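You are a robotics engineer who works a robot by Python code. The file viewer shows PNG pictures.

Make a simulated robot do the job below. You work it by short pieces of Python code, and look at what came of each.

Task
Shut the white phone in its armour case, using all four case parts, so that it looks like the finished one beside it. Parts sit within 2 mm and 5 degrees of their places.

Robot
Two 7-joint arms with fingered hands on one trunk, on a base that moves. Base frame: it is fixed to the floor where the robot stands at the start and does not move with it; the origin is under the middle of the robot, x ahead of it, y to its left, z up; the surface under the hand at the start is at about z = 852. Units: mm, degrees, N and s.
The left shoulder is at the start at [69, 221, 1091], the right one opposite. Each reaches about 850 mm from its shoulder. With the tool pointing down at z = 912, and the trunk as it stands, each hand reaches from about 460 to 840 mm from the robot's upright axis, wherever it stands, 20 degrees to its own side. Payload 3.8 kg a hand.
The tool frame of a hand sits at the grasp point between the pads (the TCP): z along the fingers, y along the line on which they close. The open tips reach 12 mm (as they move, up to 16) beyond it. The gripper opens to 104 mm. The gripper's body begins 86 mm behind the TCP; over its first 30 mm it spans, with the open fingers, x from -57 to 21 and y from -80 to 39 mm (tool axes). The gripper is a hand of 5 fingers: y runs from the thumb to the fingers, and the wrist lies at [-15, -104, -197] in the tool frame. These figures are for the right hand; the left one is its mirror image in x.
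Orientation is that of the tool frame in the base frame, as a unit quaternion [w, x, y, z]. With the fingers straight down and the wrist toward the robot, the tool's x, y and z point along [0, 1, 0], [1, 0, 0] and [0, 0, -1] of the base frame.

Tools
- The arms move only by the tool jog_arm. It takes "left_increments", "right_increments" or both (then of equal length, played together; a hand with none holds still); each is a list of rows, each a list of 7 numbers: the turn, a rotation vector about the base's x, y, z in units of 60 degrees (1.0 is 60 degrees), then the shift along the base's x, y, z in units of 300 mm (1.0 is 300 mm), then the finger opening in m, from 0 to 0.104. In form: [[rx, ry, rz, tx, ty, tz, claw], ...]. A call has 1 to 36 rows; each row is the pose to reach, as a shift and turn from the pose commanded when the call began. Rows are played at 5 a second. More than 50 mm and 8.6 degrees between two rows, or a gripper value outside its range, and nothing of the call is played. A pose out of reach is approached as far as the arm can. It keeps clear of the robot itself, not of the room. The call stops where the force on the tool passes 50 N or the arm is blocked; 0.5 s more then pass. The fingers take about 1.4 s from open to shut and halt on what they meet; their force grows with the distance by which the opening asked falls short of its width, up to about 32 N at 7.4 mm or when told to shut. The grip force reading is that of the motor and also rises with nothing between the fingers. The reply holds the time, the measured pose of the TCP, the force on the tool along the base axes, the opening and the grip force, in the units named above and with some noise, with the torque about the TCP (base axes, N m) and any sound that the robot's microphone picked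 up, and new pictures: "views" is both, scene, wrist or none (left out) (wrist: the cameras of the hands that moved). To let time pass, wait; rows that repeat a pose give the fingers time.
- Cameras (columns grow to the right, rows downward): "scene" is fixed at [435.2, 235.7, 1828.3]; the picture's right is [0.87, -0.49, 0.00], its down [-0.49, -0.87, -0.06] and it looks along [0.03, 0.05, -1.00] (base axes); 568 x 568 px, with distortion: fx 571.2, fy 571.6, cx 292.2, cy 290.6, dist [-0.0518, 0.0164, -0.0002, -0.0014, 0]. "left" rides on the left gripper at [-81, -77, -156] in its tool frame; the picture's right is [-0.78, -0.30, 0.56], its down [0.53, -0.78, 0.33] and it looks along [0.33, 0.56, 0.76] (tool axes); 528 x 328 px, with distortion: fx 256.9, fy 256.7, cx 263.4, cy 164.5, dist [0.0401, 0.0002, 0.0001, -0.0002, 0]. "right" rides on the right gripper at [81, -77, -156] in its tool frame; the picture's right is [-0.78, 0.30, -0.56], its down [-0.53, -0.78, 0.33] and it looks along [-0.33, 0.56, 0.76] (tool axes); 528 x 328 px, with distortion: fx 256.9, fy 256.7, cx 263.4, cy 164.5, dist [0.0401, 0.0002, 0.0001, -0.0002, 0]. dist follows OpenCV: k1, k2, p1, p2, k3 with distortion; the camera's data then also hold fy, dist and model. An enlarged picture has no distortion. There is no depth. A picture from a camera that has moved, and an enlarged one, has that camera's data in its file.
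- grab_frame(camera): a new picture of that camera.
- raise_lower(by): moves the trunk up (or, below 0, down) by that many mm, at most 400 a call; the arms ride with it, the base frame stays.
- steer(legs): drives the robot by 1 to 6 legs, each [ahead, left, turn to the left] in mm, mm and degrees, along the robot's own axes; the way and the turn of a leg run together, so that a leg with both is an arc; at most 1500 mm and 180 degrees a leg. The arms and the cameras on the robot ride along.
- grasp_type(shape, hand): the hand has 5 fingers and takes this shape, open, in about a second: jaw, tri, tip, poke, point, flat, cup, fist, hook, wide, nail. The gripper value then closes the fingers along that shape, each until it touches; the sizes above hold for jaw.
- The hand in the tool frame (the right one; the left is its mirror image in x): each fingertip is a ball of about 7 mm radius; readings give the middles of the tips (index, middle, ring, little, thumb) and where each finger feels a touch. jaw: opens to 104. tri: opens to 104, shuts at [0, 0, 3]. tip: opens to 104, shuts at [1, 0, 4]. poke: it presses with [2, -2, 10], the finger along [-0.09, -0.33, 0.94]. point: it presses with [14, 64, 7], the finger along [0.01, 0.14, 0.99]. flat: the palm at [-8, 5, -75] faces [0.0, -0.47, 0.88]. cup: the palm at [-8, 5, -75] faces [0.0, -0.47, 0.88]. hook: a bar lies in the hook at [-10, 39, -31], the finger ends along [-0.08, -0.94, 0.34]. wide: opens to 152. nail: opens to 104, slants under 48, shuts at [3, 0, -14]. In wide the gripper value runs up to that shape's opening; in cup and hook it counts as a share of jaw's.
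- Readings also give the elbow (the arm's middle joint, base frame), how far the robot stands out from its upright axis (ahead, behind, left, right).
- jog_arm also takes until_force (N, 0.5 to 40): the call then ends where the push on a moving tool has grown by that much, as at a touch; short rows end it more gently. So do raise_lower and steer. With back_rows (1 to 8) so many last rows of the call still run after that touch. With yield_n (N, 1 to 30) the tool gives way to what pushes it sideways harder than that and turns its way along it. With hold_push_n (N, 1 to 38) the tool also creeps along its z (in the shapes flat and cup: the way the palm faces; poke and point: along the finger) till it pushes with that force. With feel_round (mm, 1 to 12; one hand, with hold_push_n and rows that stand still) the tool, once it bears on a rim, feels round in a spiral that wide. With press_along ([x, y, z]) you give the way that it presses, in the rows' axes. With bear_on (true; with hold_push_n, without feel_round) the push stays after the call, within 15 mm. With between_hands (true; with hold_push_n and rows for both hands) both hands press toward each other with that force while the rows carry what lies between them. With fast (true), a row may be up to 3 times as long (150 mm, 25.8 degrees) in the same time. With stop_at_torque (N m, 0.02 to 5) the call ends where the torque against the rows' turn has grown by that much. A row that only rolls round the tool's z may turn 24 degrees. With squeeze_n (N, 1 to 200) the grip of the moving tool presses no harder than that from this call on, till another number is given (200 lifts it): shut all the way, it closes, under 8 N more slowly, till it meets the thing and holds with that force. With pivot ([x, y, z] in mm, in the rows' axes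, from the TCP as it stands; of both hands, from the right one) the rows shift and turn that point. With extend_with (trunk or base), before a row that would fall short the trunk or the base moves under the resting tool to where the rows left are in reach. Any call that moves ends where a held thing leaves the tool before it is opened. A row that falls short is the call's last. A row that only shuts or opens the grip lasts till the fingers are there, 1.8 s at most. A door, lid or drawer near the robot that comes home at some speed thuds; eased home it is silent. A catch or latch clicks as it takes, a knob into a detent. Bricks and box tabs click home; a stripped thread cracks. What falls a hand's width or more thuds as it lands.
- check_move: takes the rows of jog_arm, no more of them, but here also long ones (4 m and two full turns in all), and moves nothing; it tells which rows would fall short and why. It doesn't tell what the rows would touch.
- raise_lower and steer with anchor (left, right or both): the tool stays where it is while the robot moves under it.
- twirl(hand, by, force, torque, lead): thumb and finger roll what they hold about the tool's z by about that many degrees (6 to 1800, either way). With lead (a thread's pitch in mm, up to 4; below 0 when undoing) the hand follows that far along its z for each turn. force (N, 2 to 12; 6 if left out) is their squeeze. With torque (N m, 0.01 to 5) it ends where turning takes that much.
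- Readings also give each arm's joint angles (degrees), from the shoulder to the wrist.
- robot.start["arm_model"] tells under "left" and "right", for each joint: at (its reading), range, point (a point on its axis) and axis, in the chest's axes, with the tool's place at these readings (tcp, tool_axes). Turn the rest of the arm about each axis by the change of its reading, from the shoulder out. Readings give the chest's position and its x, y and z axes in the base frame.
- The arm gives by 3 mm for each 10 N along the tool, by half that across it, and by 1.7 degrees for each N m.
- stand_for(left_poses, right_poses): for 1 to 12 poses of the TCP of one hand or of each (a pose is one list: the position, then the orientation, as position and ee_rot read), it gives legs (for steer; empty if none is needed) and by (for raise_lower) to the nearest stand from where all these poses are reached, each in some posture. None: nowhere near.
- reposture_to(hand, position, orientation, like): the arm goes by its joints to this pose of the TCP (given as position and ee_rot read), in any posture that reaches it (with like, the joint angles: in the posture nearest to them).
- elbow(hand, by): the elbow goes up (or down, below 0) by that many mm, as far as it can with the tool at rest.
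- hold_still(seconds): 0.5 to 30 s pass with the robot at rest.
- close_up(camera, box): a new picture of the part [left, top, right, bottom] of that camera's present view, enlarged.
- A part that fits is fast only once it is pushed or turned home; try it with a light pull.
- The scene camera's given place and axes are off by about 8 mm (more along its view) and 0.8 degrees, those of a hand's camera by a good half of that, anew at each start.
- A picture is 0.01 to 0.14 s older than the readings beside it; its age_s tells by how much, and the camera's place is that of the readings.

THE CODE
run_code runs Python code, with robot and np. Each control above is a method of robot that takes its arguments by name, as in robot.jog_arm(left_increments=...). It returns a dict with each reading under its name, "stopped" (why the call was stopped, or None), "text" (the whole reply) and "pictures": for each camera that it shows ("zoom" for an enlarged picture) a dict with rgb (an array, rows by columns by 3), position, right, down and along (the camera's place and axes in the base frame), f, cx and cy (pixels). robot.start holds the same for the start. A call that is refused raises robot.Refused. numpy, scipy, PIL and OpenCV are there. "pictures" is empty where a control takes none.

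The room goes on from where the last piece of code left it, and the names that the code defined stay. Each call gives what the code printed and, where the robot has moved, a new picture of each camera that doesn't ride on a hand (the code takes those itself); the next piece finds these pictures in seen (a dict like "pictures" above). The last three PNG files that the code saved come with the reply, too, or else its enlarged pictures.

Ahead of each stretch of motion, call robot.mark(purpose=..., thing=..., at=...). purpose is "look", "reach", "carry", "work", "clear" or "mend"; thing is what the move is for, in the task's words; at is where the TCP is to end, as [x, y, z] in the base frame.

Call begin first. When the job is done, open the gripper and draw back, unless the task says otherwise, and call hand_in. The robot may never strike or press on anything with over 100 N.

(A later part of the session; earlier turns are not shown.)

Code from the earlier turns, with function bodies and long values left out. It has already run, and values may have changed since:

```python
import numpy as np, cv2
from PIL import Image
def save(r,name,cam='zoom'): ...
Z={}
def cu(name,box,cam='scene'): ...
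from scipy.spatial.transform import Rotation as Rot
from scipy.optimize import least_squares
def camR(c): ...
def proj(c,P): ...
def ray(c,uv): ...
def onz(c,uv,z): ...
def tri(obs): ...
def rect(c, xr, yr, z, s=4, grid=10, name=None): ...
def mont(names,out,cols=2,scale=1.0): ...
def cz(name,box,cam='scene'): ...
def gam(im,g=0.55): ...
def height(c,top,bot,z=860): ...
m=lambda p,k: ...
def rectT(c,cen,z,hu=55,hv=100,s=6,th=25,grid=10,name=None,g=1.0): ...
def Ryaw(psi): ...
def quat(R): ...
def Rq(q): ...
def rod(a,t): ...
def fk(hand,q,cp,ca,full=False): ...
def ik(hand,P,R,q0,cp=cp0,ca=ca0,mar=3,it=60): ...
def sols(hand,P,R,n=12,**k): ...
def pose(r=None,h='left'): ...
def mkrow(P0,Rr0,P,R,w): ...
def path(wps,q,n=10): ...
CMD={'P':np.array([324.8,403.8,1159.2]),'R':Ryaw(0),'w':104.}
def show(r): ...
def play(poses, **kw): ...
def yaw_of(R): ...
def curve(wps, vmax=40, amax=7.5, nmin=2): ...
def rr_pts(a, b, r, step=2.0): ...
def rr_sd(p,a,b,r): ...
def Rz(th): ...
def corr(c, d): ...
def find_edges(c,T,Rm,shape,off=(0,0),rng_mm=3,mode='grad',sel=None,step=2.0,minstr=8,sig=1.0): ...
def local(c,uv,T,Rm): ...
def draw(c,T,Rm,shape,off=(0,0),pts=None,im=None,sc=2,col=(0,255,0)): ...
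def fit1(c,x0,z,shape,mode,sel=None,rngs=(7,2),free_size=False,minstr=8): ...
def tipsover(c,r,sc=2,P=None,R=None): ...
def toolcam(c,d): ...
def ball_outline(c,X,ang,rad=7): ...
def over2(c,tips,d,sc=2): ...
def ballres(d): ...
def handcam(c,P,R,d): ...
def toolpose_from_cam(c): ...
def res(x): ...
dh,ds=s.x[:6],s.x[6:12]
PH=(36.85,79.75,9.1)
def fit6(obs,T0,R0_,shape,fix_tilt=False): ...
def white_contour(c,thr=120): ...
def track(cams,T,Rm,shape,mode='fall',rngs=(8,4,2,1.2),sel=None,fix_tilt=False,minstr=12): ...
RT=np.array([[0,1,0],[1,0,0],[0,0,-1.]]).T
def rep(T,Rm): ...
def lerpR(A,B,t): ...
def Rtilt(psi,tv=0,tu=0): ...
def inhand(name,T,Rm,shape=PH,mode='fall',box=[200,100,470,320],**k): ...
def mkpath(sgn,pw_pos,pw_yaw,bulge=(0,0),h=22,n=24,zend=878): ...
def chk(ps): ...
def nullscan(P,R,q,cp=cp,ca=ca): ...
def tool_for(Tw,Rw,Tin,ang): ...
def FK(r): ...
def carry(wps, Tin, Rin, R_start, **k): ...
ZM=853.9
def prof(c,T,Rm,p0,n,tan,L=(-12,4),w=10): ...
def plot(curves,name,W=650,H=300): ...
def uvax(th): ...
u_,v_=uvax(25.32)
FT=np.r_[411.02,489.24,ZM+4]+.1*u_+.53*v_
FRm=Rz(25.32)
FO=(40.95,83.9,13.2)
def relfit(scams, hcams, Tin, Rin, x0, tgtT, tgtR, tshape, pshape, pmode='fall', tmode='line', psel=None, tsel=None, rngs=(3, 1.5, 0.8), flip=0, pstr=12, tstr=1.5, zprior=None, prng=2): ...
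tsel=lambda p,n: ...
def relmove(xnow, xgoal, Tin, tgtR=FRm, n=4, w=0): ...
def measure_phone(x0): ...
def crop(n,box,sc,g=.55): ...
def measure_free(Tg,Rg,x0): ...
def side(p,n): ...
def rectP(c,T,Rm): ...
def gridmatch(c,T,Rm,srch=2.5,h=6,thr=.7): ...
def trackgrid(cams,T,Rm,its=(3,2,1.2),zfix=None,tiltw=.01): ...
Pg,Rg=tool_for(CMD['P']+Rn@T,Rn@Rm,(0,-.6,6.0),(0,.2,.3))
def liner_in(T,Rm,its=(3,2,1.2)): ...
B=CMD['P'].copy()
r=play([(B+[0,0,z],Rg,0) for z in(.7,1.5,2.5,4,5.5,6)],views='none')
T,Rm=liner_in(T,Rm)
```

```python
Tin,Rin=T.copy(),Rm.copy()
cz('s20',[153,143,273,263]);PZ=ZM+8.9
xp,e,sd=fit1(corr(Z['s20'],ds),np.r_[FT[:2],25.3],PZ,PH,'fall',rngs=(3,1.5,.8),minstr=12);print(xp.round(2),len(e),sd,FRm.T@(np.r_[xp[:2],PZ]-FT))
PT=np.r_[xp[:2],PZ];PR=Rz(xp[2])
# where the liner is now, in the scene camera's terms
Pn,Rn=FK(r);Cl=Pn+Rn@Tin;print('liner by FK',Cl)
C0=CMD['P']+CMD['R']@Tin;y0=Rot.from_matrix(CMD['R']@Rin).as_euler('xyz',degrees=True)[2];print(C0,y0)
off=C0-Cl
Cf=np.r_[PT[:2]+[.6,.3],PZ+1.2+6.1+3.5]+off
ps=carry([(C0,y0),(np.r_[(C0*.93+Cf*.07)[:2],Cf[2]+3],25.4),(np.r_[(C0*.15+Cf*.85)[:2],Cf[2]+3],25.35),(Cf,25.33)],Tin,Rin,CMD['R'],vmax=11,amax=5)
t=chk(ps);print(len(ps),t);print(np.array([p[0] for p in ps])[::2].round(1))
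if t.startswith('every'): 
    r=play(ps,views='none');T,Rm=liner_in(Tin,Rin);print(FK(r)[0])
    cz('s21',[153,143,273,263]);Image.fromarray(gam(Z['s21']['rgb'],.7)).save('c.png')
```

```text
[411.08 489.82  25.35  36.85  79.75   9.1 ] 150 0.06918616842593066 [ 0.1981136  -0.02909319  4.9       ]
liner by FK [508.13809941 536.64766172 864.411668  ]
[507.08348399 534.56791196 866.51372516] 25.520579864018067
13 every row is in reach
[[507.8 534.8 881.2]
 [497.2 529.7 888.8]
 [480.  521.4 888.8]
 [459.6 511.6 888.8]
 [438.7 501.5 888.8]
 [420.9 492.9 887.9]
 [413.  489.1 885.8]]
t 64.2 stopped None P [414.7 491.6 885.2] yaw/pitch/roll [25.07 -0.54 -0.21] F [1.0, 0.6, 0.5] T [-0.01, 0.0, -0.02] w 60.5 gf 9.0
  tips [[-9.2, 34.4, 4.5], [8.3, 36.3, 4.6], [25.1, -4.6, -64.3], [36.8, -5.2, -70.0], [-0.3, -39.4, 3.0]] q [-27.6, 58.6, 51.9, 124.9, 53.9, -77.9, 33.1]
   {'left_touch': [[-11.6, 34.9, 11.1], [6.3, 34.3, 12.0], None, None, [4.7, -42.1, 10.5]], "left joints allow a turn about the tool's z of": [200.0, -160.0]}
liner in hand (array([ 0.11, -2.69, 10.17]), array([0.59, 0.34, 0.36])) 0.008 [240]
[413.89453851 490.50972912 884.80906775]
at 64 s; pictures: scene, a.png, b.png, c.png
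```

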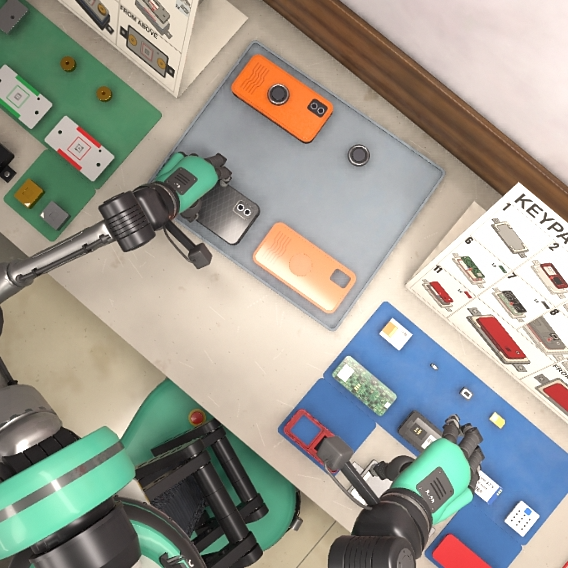

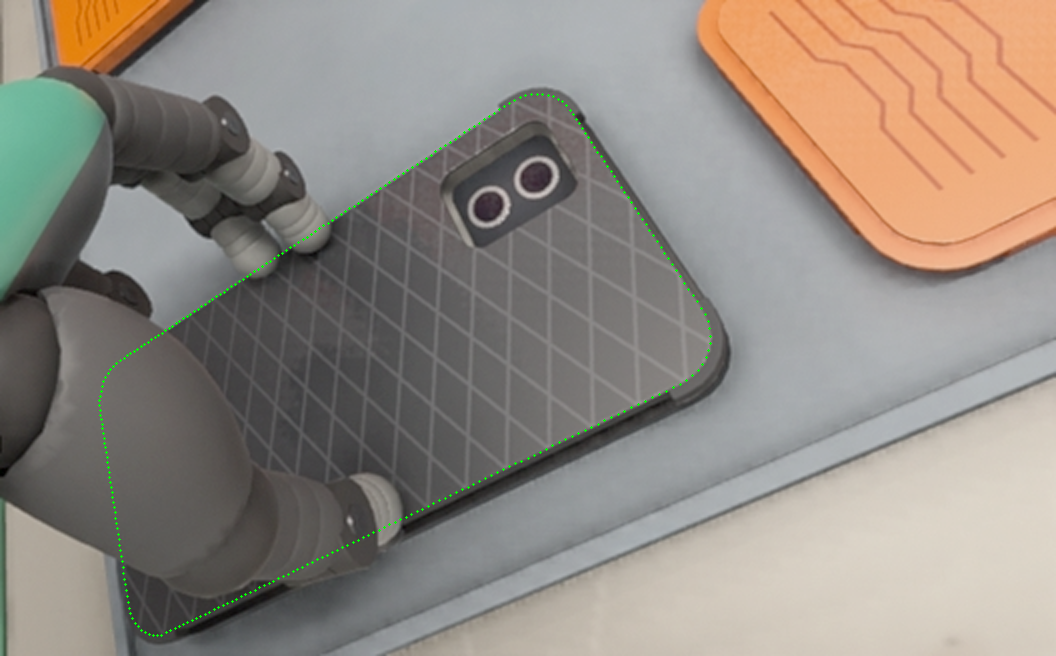

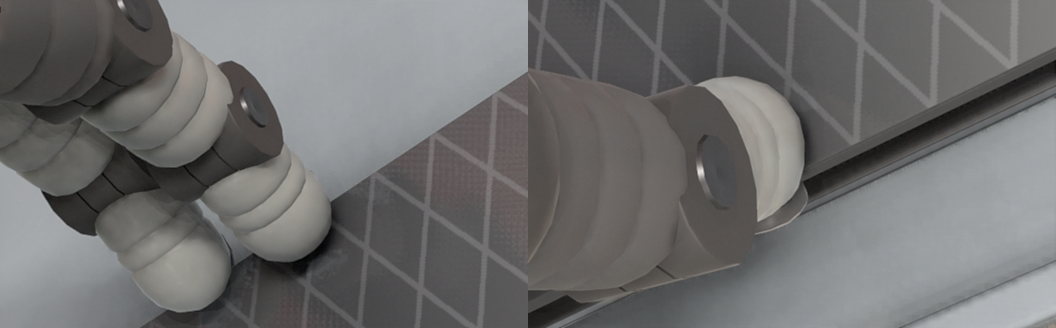

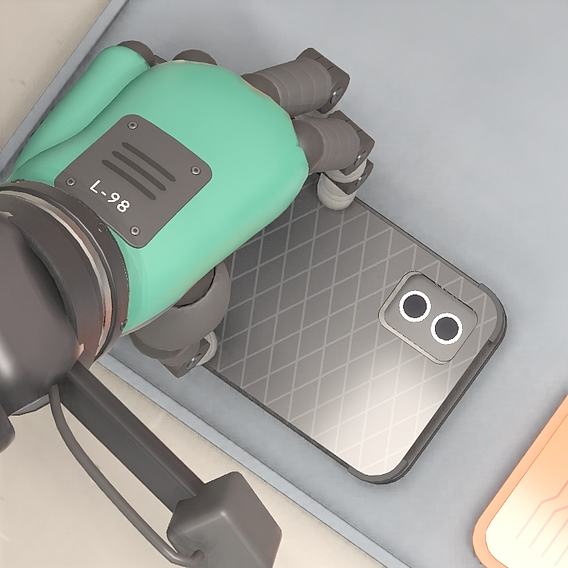

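```python
Tin,Rin=T.copy(),Rm.copy()
def lens_fit(c,T,Rm,guess):
    out=[]
    for g in guess:
        g=np.array(g,float)
        for rg in(2,1):
            e=find_edges(c,T,Rm,(4.45,4.45,4.45),off=g,rng_mm=rg,mode='rise',step=.8,minstr=8)
            q=local(c,e,T,Rm);s=least_squares(lambda y:np.linalg.norm(q-y[:2],axis=1)-y[2],np.r_[g,4.45],loss='cauchy',f_scale=.1);g=s.x[:2]
        out.append(s.x)
    return np.array(out)
for h in(0,2.5):
    print(h,lens_fit(corr(Z['s20'],ds),PT+[0,0,h],PR,[(20,-52.5),(20,-66.5)]).round(2))
def measure_liner(zg,xy=(0,0)):
    cz('q1',[335,175,423,250],'left');cz('q2',[192,275,280,328],'left');cz('q3',[310,118,400,190],'left');cz('q4',[280,215,380,280],'left');cz('s21',[185,170,280,265]);cz('n1',[200,100,470,320],'left')
    hc=[toolcam(Z[n],dh) for n in('q1','q2','q3','q4')]
    T2,R2,md,n=trackgrid(hc+[toolcam(Z['n1'],dh)],Tin,Rin,(1.5,1));print('in hand',rep(T2,R2),md,n)
    Ts,Rs_,md,n=trackgrid([corr(Z['s21'],ds)],FT+FRm@np.r_[xy,zg],FRm,(3,1.5,1),zfix=50,tiltw=50)
    xs=np.r_[FRm.T@(Ts-FT),Rot.from_matrix(FRm.T@Rs_).as_euler('xyz',degrees=True)];print('scene',xs.round(2),md,n)
    return T2,R2,hc,xs
T2,R2,hc,xs=measure_liner(14.4)
tsel2=lambda p,n:(p[:,0]<-30)&((p[:,1]<-8)|(p[:,1]>45)&(p[:,1]<70))
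Rr=Rot.from_euler('xyz',xs[3:],degrees=True).as_matrix();Rt=R2@Rr.T;Tt=T2-Rt@xs[:3]
ims=[]
for c in hc:
    im=draw(dict(c,rgb=gam(c['rgb'],.6)),Tt,Rt,FO,sc=1.3);im=draw(c,Tt+Rt@[.2,0,4.9],Rt,PH,im=im,sc=1.3,col=(255,255,0))
    for o in((20,-52.5),(20,-66.5)): im=draw(c,Tt+Rt@[.2,0,7.4],Rt,(4.45,4.45,4.45),off=o,im=im,sc=1.3,col=(255,0,0))
    ims.append(im)
Image.fromarray(np.vstack([np.hstack(ims[:2]),np.hstack(ims[2:])])).save('a.png')
```

```text
0 [[ 20.2  -52.48   4.31]
 [ 20.2  -66.49   4.3 ]]
2.5 [[ 19.92 -52.97   4.3 ]
 [ 19.93 -66.94   4.29]]
in hand (array([ 0.1 , -2.72, 10.15]), array([0.57, 0.29, 0.34])) 0.012042212772938043 [32, 19, 240]
scene [-1.29 -0.56 14.4   0.   -0.    0.08] 0.029963531710647473 [163]
at 64 s; pictures: a.png
```

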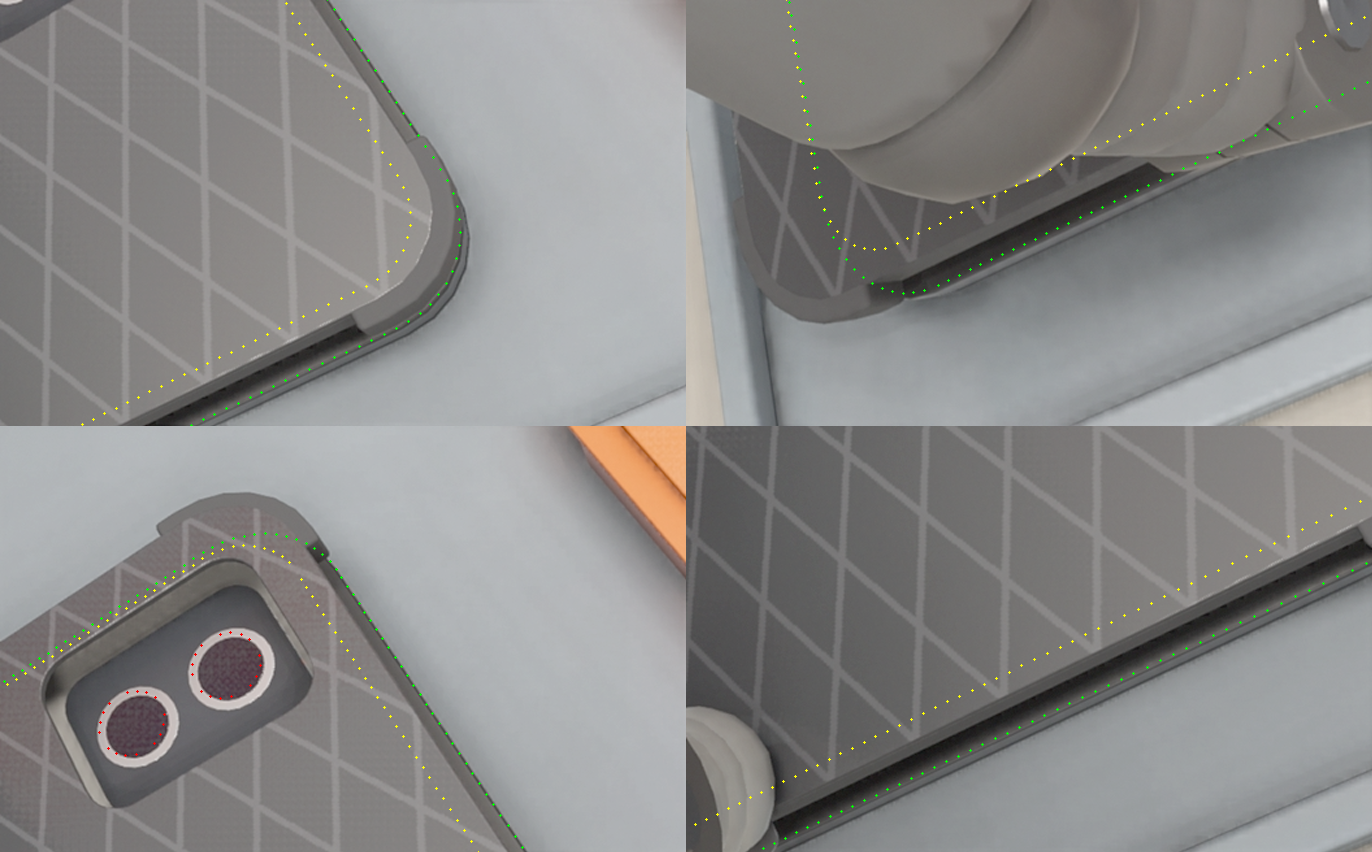

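```python
tsel2=lambda p,n:(p[:,0]<-39)&((p[:,1]<-8)&(p[:,1]>-70)|(p[:,1]>35)&(p[:,1]<68))|(p[:,1]<-83)&(np.abs(p[:,0])<22)
def joint_liner(hc,T2,R2,x0,scam):
    x=np.r_[x0,2.0];sc_=corr(Z['s20'],ds)
    lensuv=proj(sc_,PT+np.array([[20.2,-52.48,0],[20.2,-66.49,0]])@PR.T)
    def poses(x):
        Rr=Rot.from_euler('xyz',x[3:6],degrees=True).as_matrix();Rt=R2@Rr.T
        return FT+FRm@x[:3],FRm@Rr,T2-Rt@x[:3],Rt
    def lens(h): return (onz(sc_,lensuv,PZ+h)-FT)@FRm
    for rg in(.8,.5):
        Tw,Rw,Tt,Rt=poses(x)
        ho=[(c,find_edges(c,Tt,Rt,FO,rng_mm=rg,mode='line',sel=tsel2,minstr=1,step=1.5)) for c in hc]
        lo=[find_edges(hc[2],Tt+Rt@L,Rt,(4.3,4.3,4.3),rng_mm=1.2,mode='rise',step=.8) for L in lens(x[6])]
        g=gridmatch(scam,Tw,Rw,1.2)[::3]
        def f(y):
            Tw,Rw,Tt,Rt=poses(y)
            o=[rr_sd(local(c,e,Tt,Rt),*FO) for c,e in ho if len(e)]+[np.linalg.norm(local(hc[2],e,Tt+Rt@L,Rt),axis=1)-4.3 for e,L in zip(lo,lens(y[6]))]
            return np.r_[np.concatenate(o),(local(scam,g[:,2:],Tw,Rw)-g[:,:2]).ravel(),(y[6]-2)*.3,(y[3:5]-x0[3:5])*.5]
        s=least_squares(f,x,loss='cauchy',f_scale=.15);x=s.x
    print('joint',x.round(2),np.median(np.abs(s.fun)).round(3),[len(e) for c,e in ho]);return x
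xj=joint_liner(hc,T2,R2,xs,corr(Z['s21'],ds))
Pn,Rn=FK(r);print(Rot.from_matrix(FRm.T@Rn@R2).as_euler('xyz',degrees=True))
```

```text
joint [-1.28 -0.74 15.36  0.29 -0.84  0.02  2.18] 0.047 [27, 22, 25, 38]
[ 0.16422732 -0.15390206  0.09968117]
at 64 s; pictures: none, as the robot has not moved
```

```python
ps=relmove(np.array([-1.3,-.65,14.9,.2,-.25,.05]),[.2,0,12.2,0,0,.02],Tin)
r=play(ps,views='none')
T2,R2,hc,xs=measure_liner(12.2)
xj=joint_liner(hc,T2,R2,xs,corr(Z['s21'],ds))
mont(['q1','q2','q3','q4'],'a.png',2,1.3);Image.fromarray(gam(np.array(Image.open('a.png')),0.7)).save('a.png')
```

```text
t 65.4 stopped None P [415.4 491.6 880.8] yaw/pitch/roll [25.07 -0.54 -0.21] F [-0.4, 0.2, -0.5] T [-0.05, 0.0, 0.0] w 60.5 gf 8.9
  tips [[-9.2, 34.4, 4.5], [8.3, 36.3, 4.6], [25.1, -4.6, -64.3], [36.8, -5.2, -70.0], [-0.3, -39.4, 3.0]] q [-27.6, 58.7, 51.4, 124.5, 53.7, -77.4, 33.1]
   {'left_touch': [[-12.6, 35.0, 10.9], [6.4, 35.1, 12.1], None, None, [5.2, -42.1, 11.0]], "left joints allow a turn about the tool's z of": [200.0, -160.0]}
in hand (array([ 0.1 , -2.71, 10.15]), array([0.58, 0.28, 0.34])) 0.013272343039199441 [32, 19, 240]
scene [-0.46 -0.53 12.2   0.   -0.    0.08] 0.015067472991120212 [163]
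joint [-0.3  -0.17 11.41  0.85 -2.18 -0.02  0.52] 0.049 [12, 22, 26, 0]
at 65 s; pictures: scene, a.png
```

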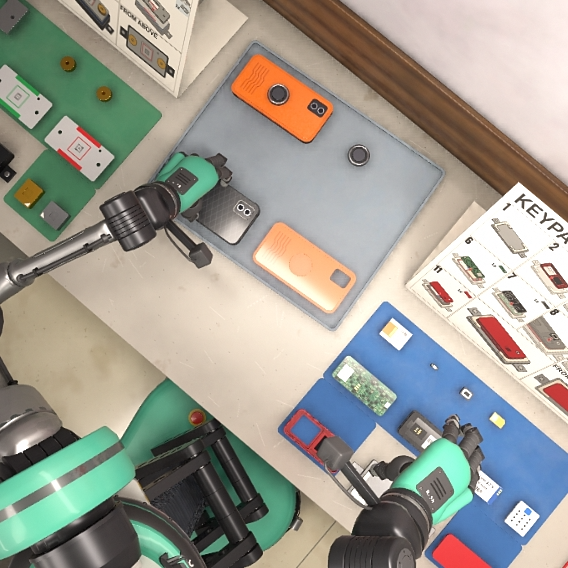

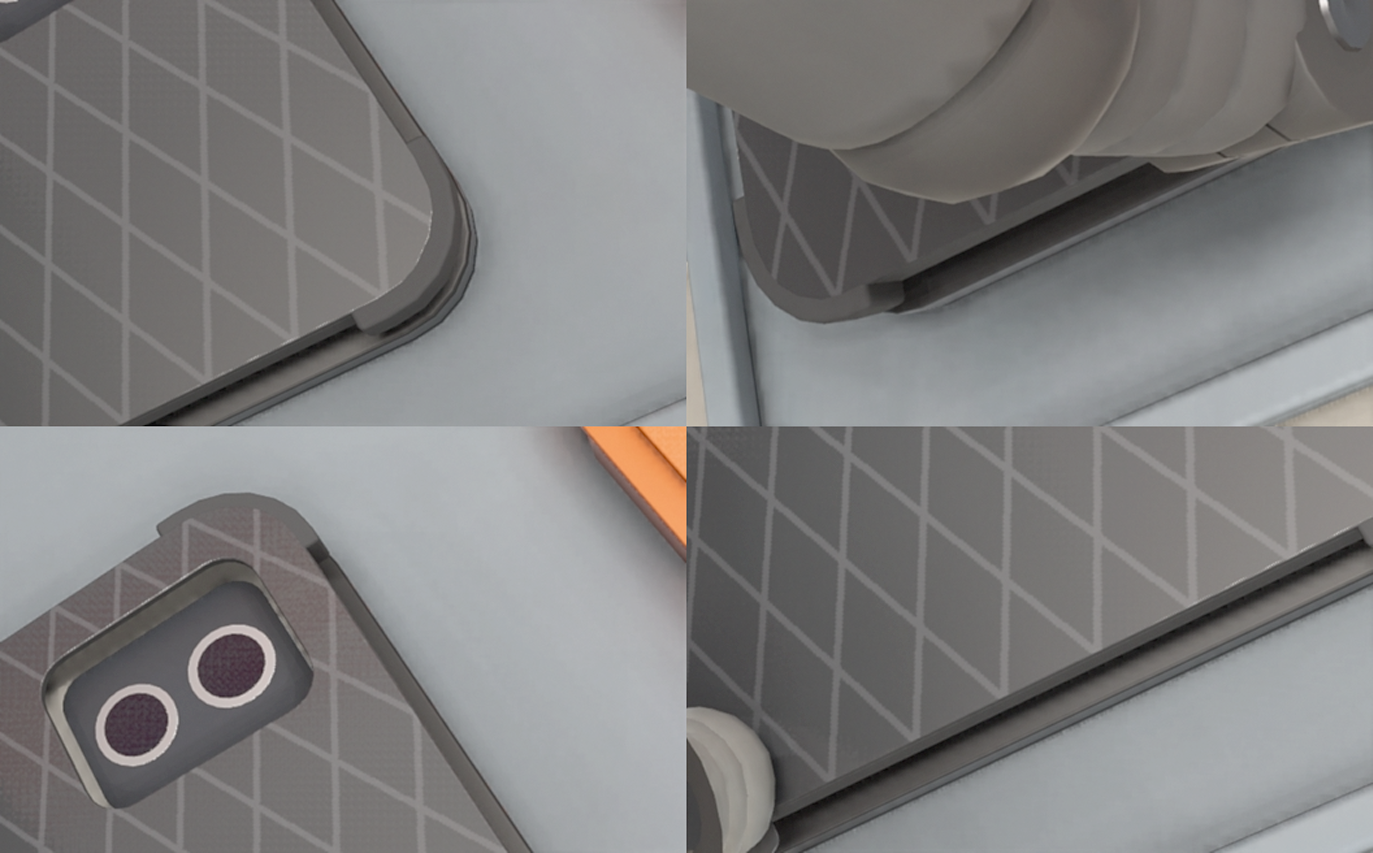

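```python
def joint_liner(hc,T2,R2,x0,scam,rgs=(1.2,.7,.5)):
    x=np.r_[x0,2.0];sc_=corr(Z['s20'],ds)
    lensuv=proj(sc_,PT+np.array([[20.2,-52.48,0],[20.2,-66.49,0]])@PR.T)
    def poses(x):
        Rr=Rot.from_euler('xyz',x[3:6],degrees=True).as_matrix();Rt=R2@Rr.T
        return FT+FRm@x[:3],FRm@Rr,T2-Rt@x[:3],Rt
    def lens(h): return (onz(sc_,lensuv,PZ+h)-FT)@FRm
    for rg in rgs:
        Tw,Rw,Tt,Rt=poses(x)
        ho=[(c,find_edges(c,Tt,Rt,FO,rng_mm=min(rg,.6),mode='line',sel=tsel2,minstr=1,step=1.5)) for c in hc]
        lo=[find_edges(hc[2],Tt+Rt@L,Rt,(4.3,4.3,4.3),rng_mm=1.5,mode='rise',step=.8) for L in lens(x[6])]
        g=gridmatch(scam,Tw,Rw,1.5)[::3]
        def f(y):
            Tw,Rw,Tt,Rt=poses(y)
            o=[rr_sd(local(c,e,Tt,Rt),*FO)*(0.01 if rg>1 else 1) for c,e in ho if len(e)]+[np.linalg.norm(local(hc[2],e,Tt+Rt@L,Rt),axis=1)-4.3 for e,L in zip(lo,lens(y[6]))]
            return np.r_[np.concatenate(o),(local(scam,g[:,2:],Tw,Rw)-g[:,:2]).ravel()]
        def F(y):
            a=f(y);a=np.sign(a)*.15*np.sqrt(np.log1p((a/.15)**2));return np.r_[a,(y[6]-2)*1,(y[3:5]-x0[3:5])*2]
        s=least_squares(F,x);x=s.x
    print('joint',x.round(2),np.median(np.abs(s.fun)).round(3),[len(e) for c,e in ho])
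    Tw,Rw,Tt,Rt=poses(x);ims=[]
    for c,e in ho:
        im=draw(dict(c,rgb=gam(c['rgb'],.6)),Tt,Rt,FO,sc=1.3,pts=e)
        for L in lens(x[6]): im=draw(c,Tt+Rt@L,Rt,(4.3,4.3,4.3),im=im,sc=1.3,col=(255,0,0))
        ims.append(im)
    Image.fromarray(np.vstack([np.hstack(ims[:2]),np.hstack(ims[2:])])).save('a.png');return x
xj=joint_liner(hc,T2,R2,np.r_[xs[:3],.15,-.15,xs[5]],corr(Z['s21'],ds));print(FK(r)[0])
```

```text
joint [-0.49 -0.37 12.19  0.2  -0.19  0.58  1.87] 0.088 [19, 5, 22, 24]
[415.00008199 491.44476992 881.89876258]
at 65 s; pictures: a.png
```

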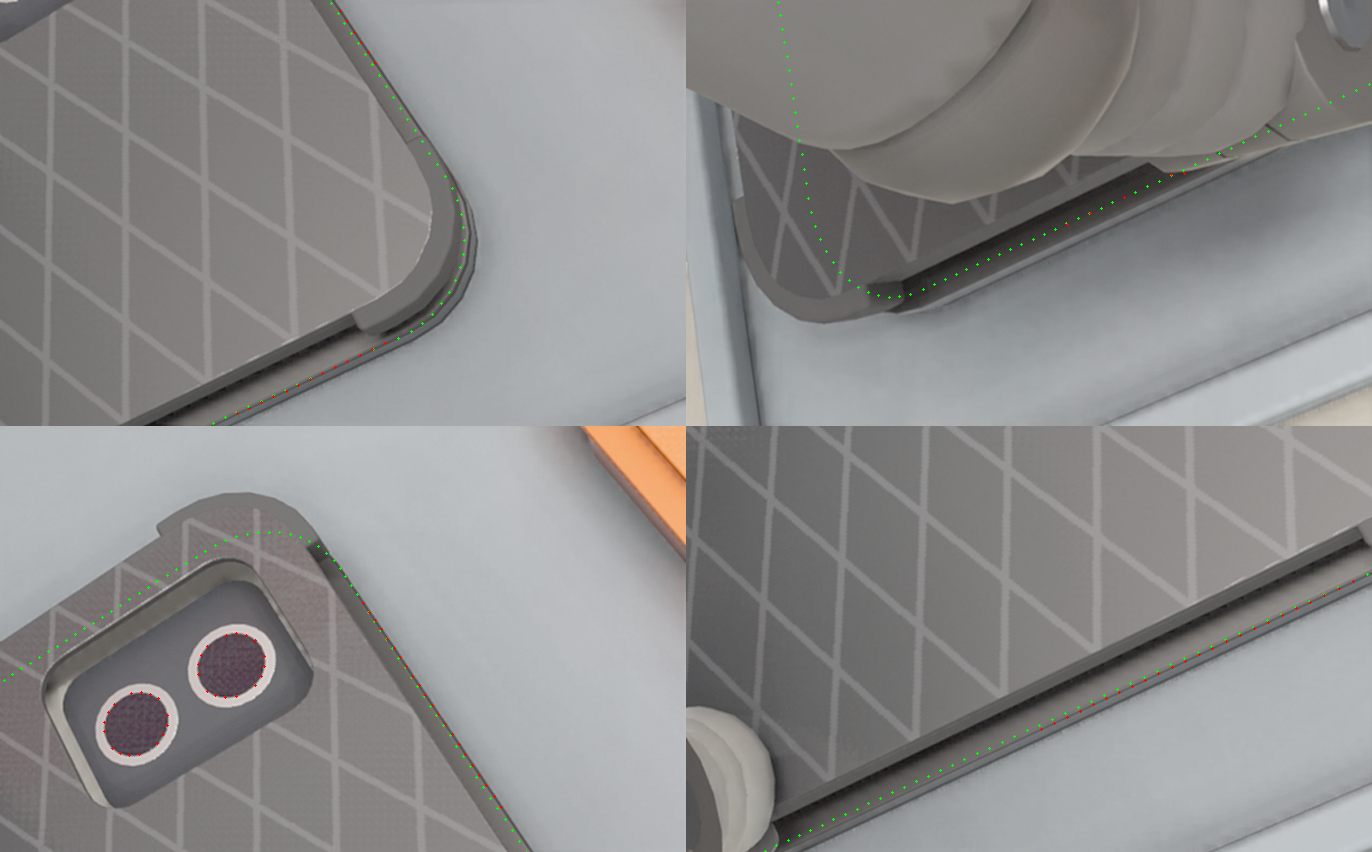

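```python
x=np.r_[xs[:3],.15,-.15,xs[5]];Rr=Rot.from_euler('xyz',x[3:6],degrees=True).as_matrix();Rt=R2@Rr.T;Tt=T2-Rt@x[:3]
cs=[]
for k,(p0,n,tan) in [(0,((-41,-58),(-1,0),(0,1))),(3,((-41,-20),(-1,0),(0,1))),(1,((-41,55),(-1,0),(0,1))),(2,((5,-84),(0,-1),(1,0)))]:
    ts,g=prof(hc[k],Tt,Rt,p0,n,tan,L=(-5,4),w=4);cs.append((str(p0),[(ts+np.dot(p0,n),g*1.5)]))
for (p0,n,tan) in [((-41,-50),(-1,0),(0,1)),((0,-84),(0,-1),(1,0))]:
    cs.append(('scene'+str(p0),[(lambda a:(a[0]+np.dot(p0,n),a[1]))(prof(corr(Z[nm],ds),FT,FRm,p0,n,tan,L=(-5,4),w=6)) for nm in('s21','s20','s15')]))
plot(cs,'b.png')
for L in [(19.93+.2,-52.9),(19.93+.2,-66.9)]: print(L,lens_fit(hc[2],Tt+Rt@[0,0,4.9+2],Rt,[L]).round(2))
print(lens_fit(corr(Z['s21'],ds),PT,PR,[(20,-52.5),(20,-66.5)]).round(2),(hc[0]['position']-Tt)@Rt)
```

```text
(20.13, -52.9) [[ 19.63 -53.24   4.3 ]]
(20.13, -66.9) [[ 19.65 -67.22   4.3 ]]
[[ 20.14 -52.49   4.29]
 [ 20.16 -66.5    4.29]] [-75.35498391 -86.05052736 180.16181265]
at 65 s; pictures: b.png
```

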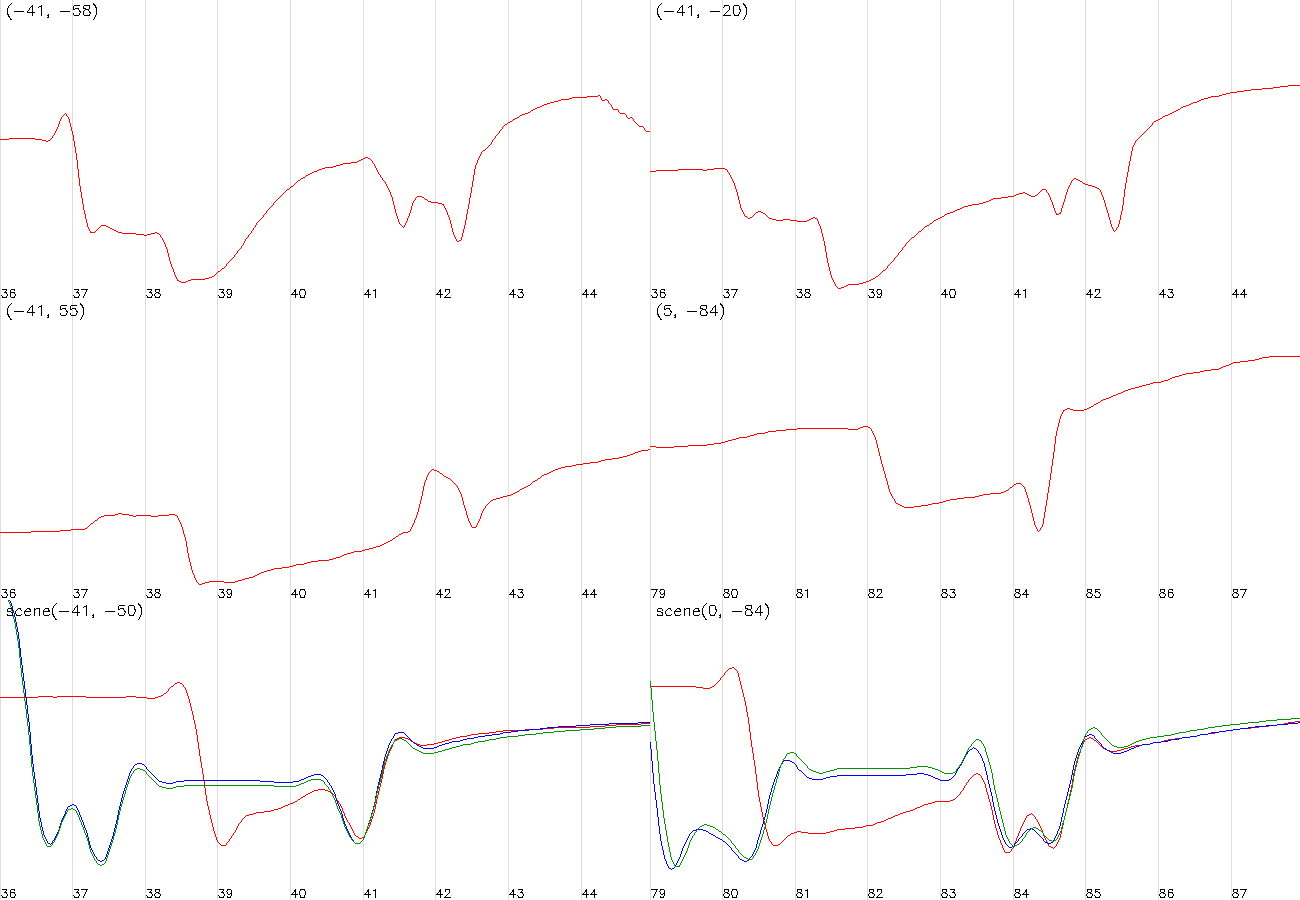

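```python
robot.mark(purpose='work',thing='press the liner over the phone',at=[415,491,875])
B=CMD['P']+.35*u_+.25*v_;Rk=CMD['R'].copy()
r=play([(B-[0,0,z],Rk,0) for z in(.4,1.1,1.8,2.6,3.4,4.2,5,5.8,6.5,7.2,7.9)],until_force=3,views='none');CMD['R']=Rk;print(FK(r)[0])
def quick_liner(zg):
    T2,R2,hc,xs=measure_liner(zg)
    x=np.r_[xs[:3],0,0,xs[5]];Rr=Rot.from_euler('xyz',x[3:6],degrees=True).as_matrix();Rt=R2@Rr.T;Tt=T2-Rt@x[:3]
    print('lens',lens_fit(hc[2],Tt+Rt@[0,0,6.9],Rt,[(20,-53),(20,-67)]).round(2).tolist())
    mont(['q1','q2','q3','q4'],'a.png',2,1.3);Image.fromarray(gam(np.array(Image.open('a.png')),0.7)).save('a.png')
    Image.fromarray(gam(Z['s21']['rgb'],.7)).save('b.png')
    return T2,R2,hc,xs
T2,R2,hc,xs=quick_liner(12.2-(881.9-FK(r)[0][2]))
```

```text
t 67.2 stopped stopped in row 7 (left hand): the held thing left the tool; the commanded pose is now the measured one P [416.1 491.3 878.2] yaw/pitch/roll [25.07 -0.54 -0.21] F [-0.1, 0.5, 0.0] T [0.0, 0.03, -0.03] w 30.3 gf 8.7
  tips [[-7.8, 19.0, 2.8], [9.3, 17.5, 1.7], [25.1, -4.6, -64.3], [36.8, -5.2, -70.0], [-0.8, -18.2, 0.9]] q [-27.6, 58.6, 50.9, 124.3, 53.3, -76.9, 33.1]
   {"left joints allow a turn about the tool's z of": [200.0, -160.0], 'stopped in row 7 (left hand)': 'the held thing left the tool; the commanded pose is now the measured one'}
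[415.81185338 492.10063872 878.69964819]
in hand (array([ 0.4 , -2.93, 12.19]), array([0.33, 0.66, 0.3 ])) 0.02230093998619509 [34, 4, 21, 153]
scene [ 0.5  -0.61  9.   -0.    0.    0.01] 0.02922382844356619 [133]
lens [[21.04, -52.97, 4.36], [21.03, -67.13, 4.36]]
at 68 s; pictures: scene, a.png, b.png
```

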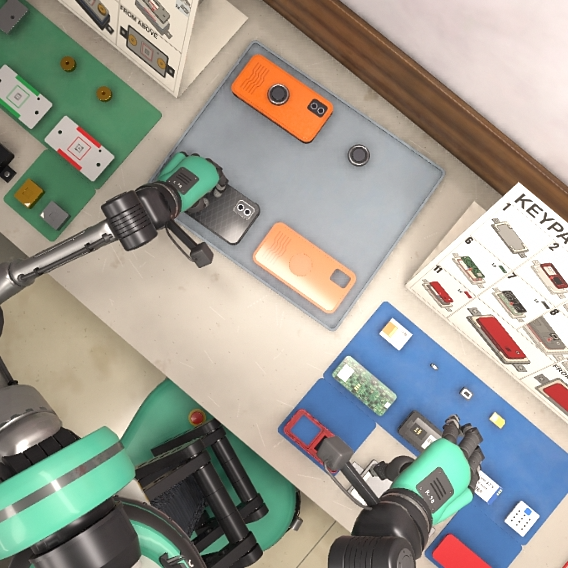

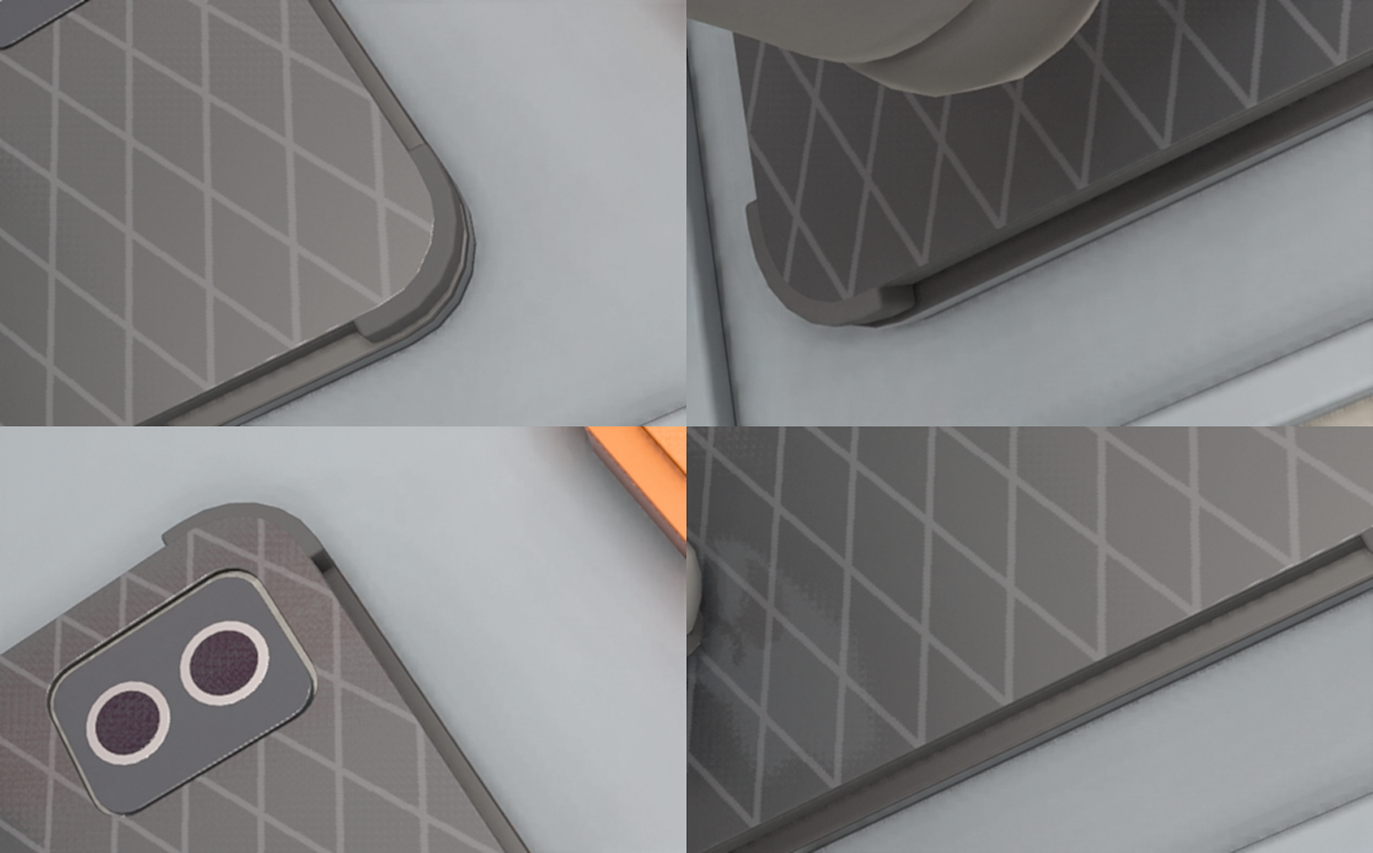

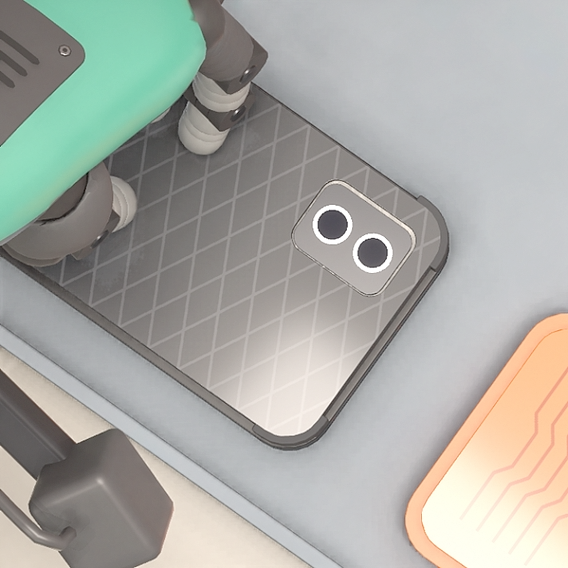

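```python
B=CMD['P'].copy();Rk=Rtilt(25.2,.2);CMD['R']=Rq(r['left_ee_rot'])
r=play([(B,Rk,40)]*3,views='none')
r=play([(B,Rk,40)]*8,hold_push_n=20,views='none');CMD['R']=Rk;print(FK(r)[0]);print([l for l in r['text'].split('\n') if not l.startswith(('left_','right_'))])
Tin=np.array([.4,-2.9,11.8]);Rin=RT
T2,R2,hc,xs=quick_liner(6.3)
```

```text
t 69.2 stopped None P [416.  491.5 878.3] yaw/pitch/roll [25.16 -0.06  0.1 ] F [0.1, 0.1, 0.4] T [-0.02, -0.01, 0.01] w 38.8 gf 0.0
  tips [[-9.6, 26.8, 3.9], [9.3, 27.0, 4.1], [25.4, -7.9, -55.3], [36.5, -8.1, -62.0], [0.2, -30.3, 3.3]] q [-27.6, 59.1, 50.7, 124.1, 53.2, -77.2, 33.3]
   {'left_mean force': [0.1, -0.28, 0.72], 'left_touch': [[-8.8, 27.9, 11.8], None, None, None, None], "left joints allow a turn about the tool's z of": [200.0, -160.0]}
t 71.3 stopped None P [416.1 489.8 878.6] yaw/pitch/roll [24.91 -0.32  0.07] F [-3.2, -0.2, 19.5] T [-0.26, 0.34, -0.03] w 35.3 gf 1.0
  tips [[-7.4, 23.4, 3.9], [8.5, 24.1, 3.9], [24.8, -6.0, -61.1], [35.8, -6.1, -67.0], [0.8, -23.9, 2.7]] q [-27.5, 59.1, 50.2, 123.9, 53.2, -76.8, 33.2]
   {'left_mean force': [-2.08, -0.22, 16.98], 'left_touch': [[-12.5, 23.2, 11.7], [13.4, 22.5, 12.0], None, None, [-3.0, -28.1, 11.0]], "left joints allow a turn about the tool's z of": [200.0, -160.0]}
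[414.63127421 490.37492273 879.41368046]
['clock: 71.3', "left joints allow a turn about the tool's z of: [200.0, -160.0]", 'trunk travel left (down, up): [-176.0, 280.0]', 'robot x, y, heading: [3.7, -2.3, 0.1]', 'stands out: [571.0, 381.0, 557.0, 366.0]', 'chest position: [26.8, -1.5, 1102.4]', 'chest axes: [[0.9794, 0.0003, -0.2021], [0.0001, 1.0, 0.0018], [0.2021, -0.0017, 0.9794]]']
Traceback (most recent call last):
  File "code62", line 6, in quick_liner
    T2,R2,hc,xs=measure_liner(zg)
                ~~~~~~~~~~~~~^^^^
  File "code57", line 17, in measure_liner
    T2,R2,md,n=trackgrid(hc+[toolcam(Z['n1'],dh)],Tin,Rin,(1.5,1));print('in hand',rep(T2,R2),md,n)
               ~~~~~~~~~^^^^^^^^^^^^^^^^^^^^^^^^^^^^^^^^^^^^^^^^^^
  File "code51", line 32, in trackgrid
    s=least_squares(f,np.zeros(6),loss='cauchy',f_scale=.1*sr)
  File "code51", line 31, in f
    return np.r_[np.concatenate([(local(c,e[:,2:],T0+y[:3],Rr)-e[:,:2]).ravel() for c,e in obs]),y[3:5]*tiltw,y[2]*(zfix or 0)]
                 ~~~~~~~~~~~~~~^^^^^^^^^^^^^^^^^^^^^^^^^^^^^^^^^^^^^^^^^^^^^^^^^^^^^^^^^^^^^^^^^
ValueError: need at least one array to concatenate
at 71 s; pictures: scene, 222_zoom.png, 223_zoom.png, 224_zoom.png
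```

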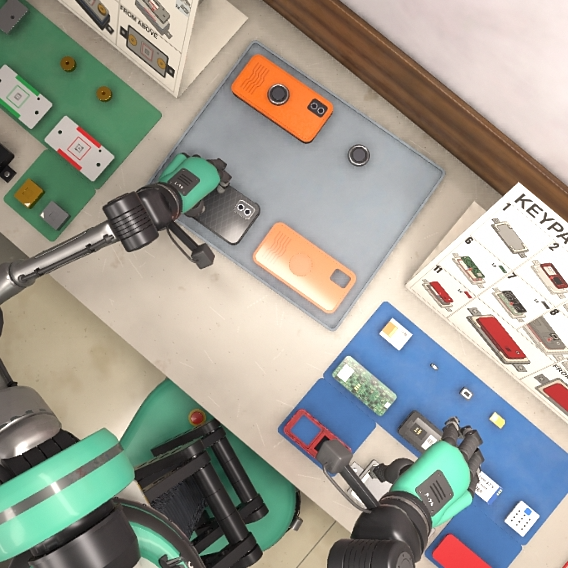

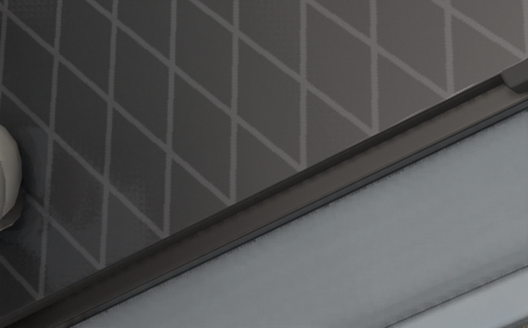

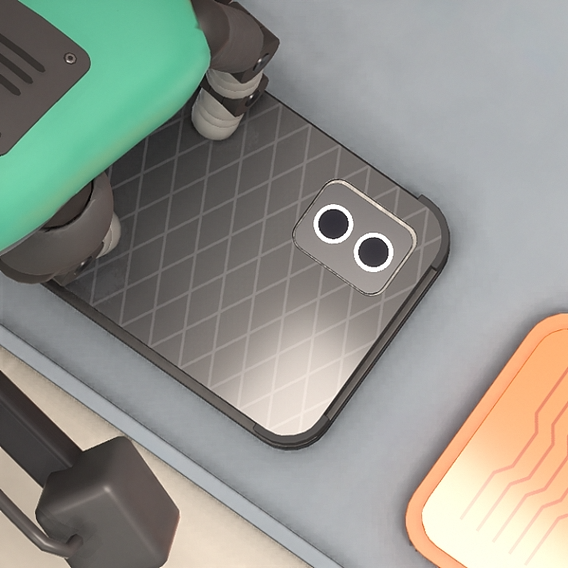

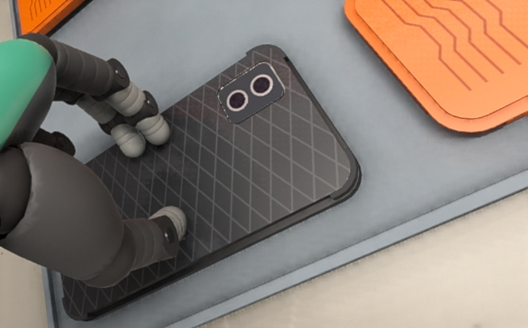

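```python
hc=[toolcam(Z[n],dh) for n in('q1','q2','q3','q4')]
T2,R2,md,n=trackgrid([toolcam(Z['n1'],dh)],np.array([1.5,-1.5,11.8]),RT,(4,2,1));print(rep(T2,R2),md,n)
T2,R2,md,n=trackgrid(hc+[toolcam(Z['n1'],dh)],T2,R2,(1.5,1));print(rep(T2,R2),md,n)
Ts,Rs_,md,n=trackgrid([corr(Z['s21'],ds)],FT+FRm@np.r_[0,0,6.3],FRm,(3,1.5,1),zfix=50,tiltw=50)
print('scene',np.r_[FRm.T@(Ts-FT),Rot.from_matrix(FRm.T@Rs_).as_euler('xyz',degrees=True)].round(2))
Tt=T2-R2@[.2,0,6.2]
cs=[]
for k,(p0,n,tan) in [(0,((-41,-58),(-1,0),(0,1))),(3,((-41,-20),(-1,0),(0,1))),(1,((-41,55),(-1,0),(0,1))),(2,((5,-84),(0,-1),(1,0)))]:
    ts,g=prof(hc[k],Tt,R2,p0,n,tan,L=(-5,4),w=4);cs.append((str(p0),[(ts+np.dot(p0,n),g*2)]))
for (p0,n,tan) in [((-41,-50),(-1,0),(0,1)),((0,-84),(0,-1),(1,0))]:
    cs.append(('scene'+str(p0),[(lambda a:(a[0]+np.dot(p0,n),a[1]))(prof(corr(Z[nm],ds),FT,FRm,p0,n,tan,L=(-5,4),w=6)) for nm in('s21','s20')]))
plot(cs,'b.png')
print('lens',lens_fit(hc[2],Tt+R2@[0,0,6.9],R2,[(20,-53),(20,-67)]).round(2).tolist(),lens_fit(corr(Z['s21'],ds),PT,PR,[(20,-52.5),(20,-66.5)]).round(2).tolist())
mont(['q1','q2','q3','q4'],'a.png',2,1.3);Image.fromarray(gam(np.array(Image.open('a.png')),0.6)).save('a.png')
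```

```text
(array([ 1.68, -1.63, 11.2 ]), array([0.08, 0.38, 0.44])) 0.008231190087713003 [183]
(array([ 1.66, -1.64, 11.18]), array([0.06, 0.3 , 0.43])) 0.01313610345219729 [29, 17, 182]
scene [ 1.04 -0.17  6.3   0.   -0.    0.02]
lens [[19.24, -52.88, 4.28], [19.24, -66.79, 4.28]] [[20.54, -52.61, 4.29], [20.55, -66.58, 4.28]]
at 71 s; pictures: b.png, a.png
```

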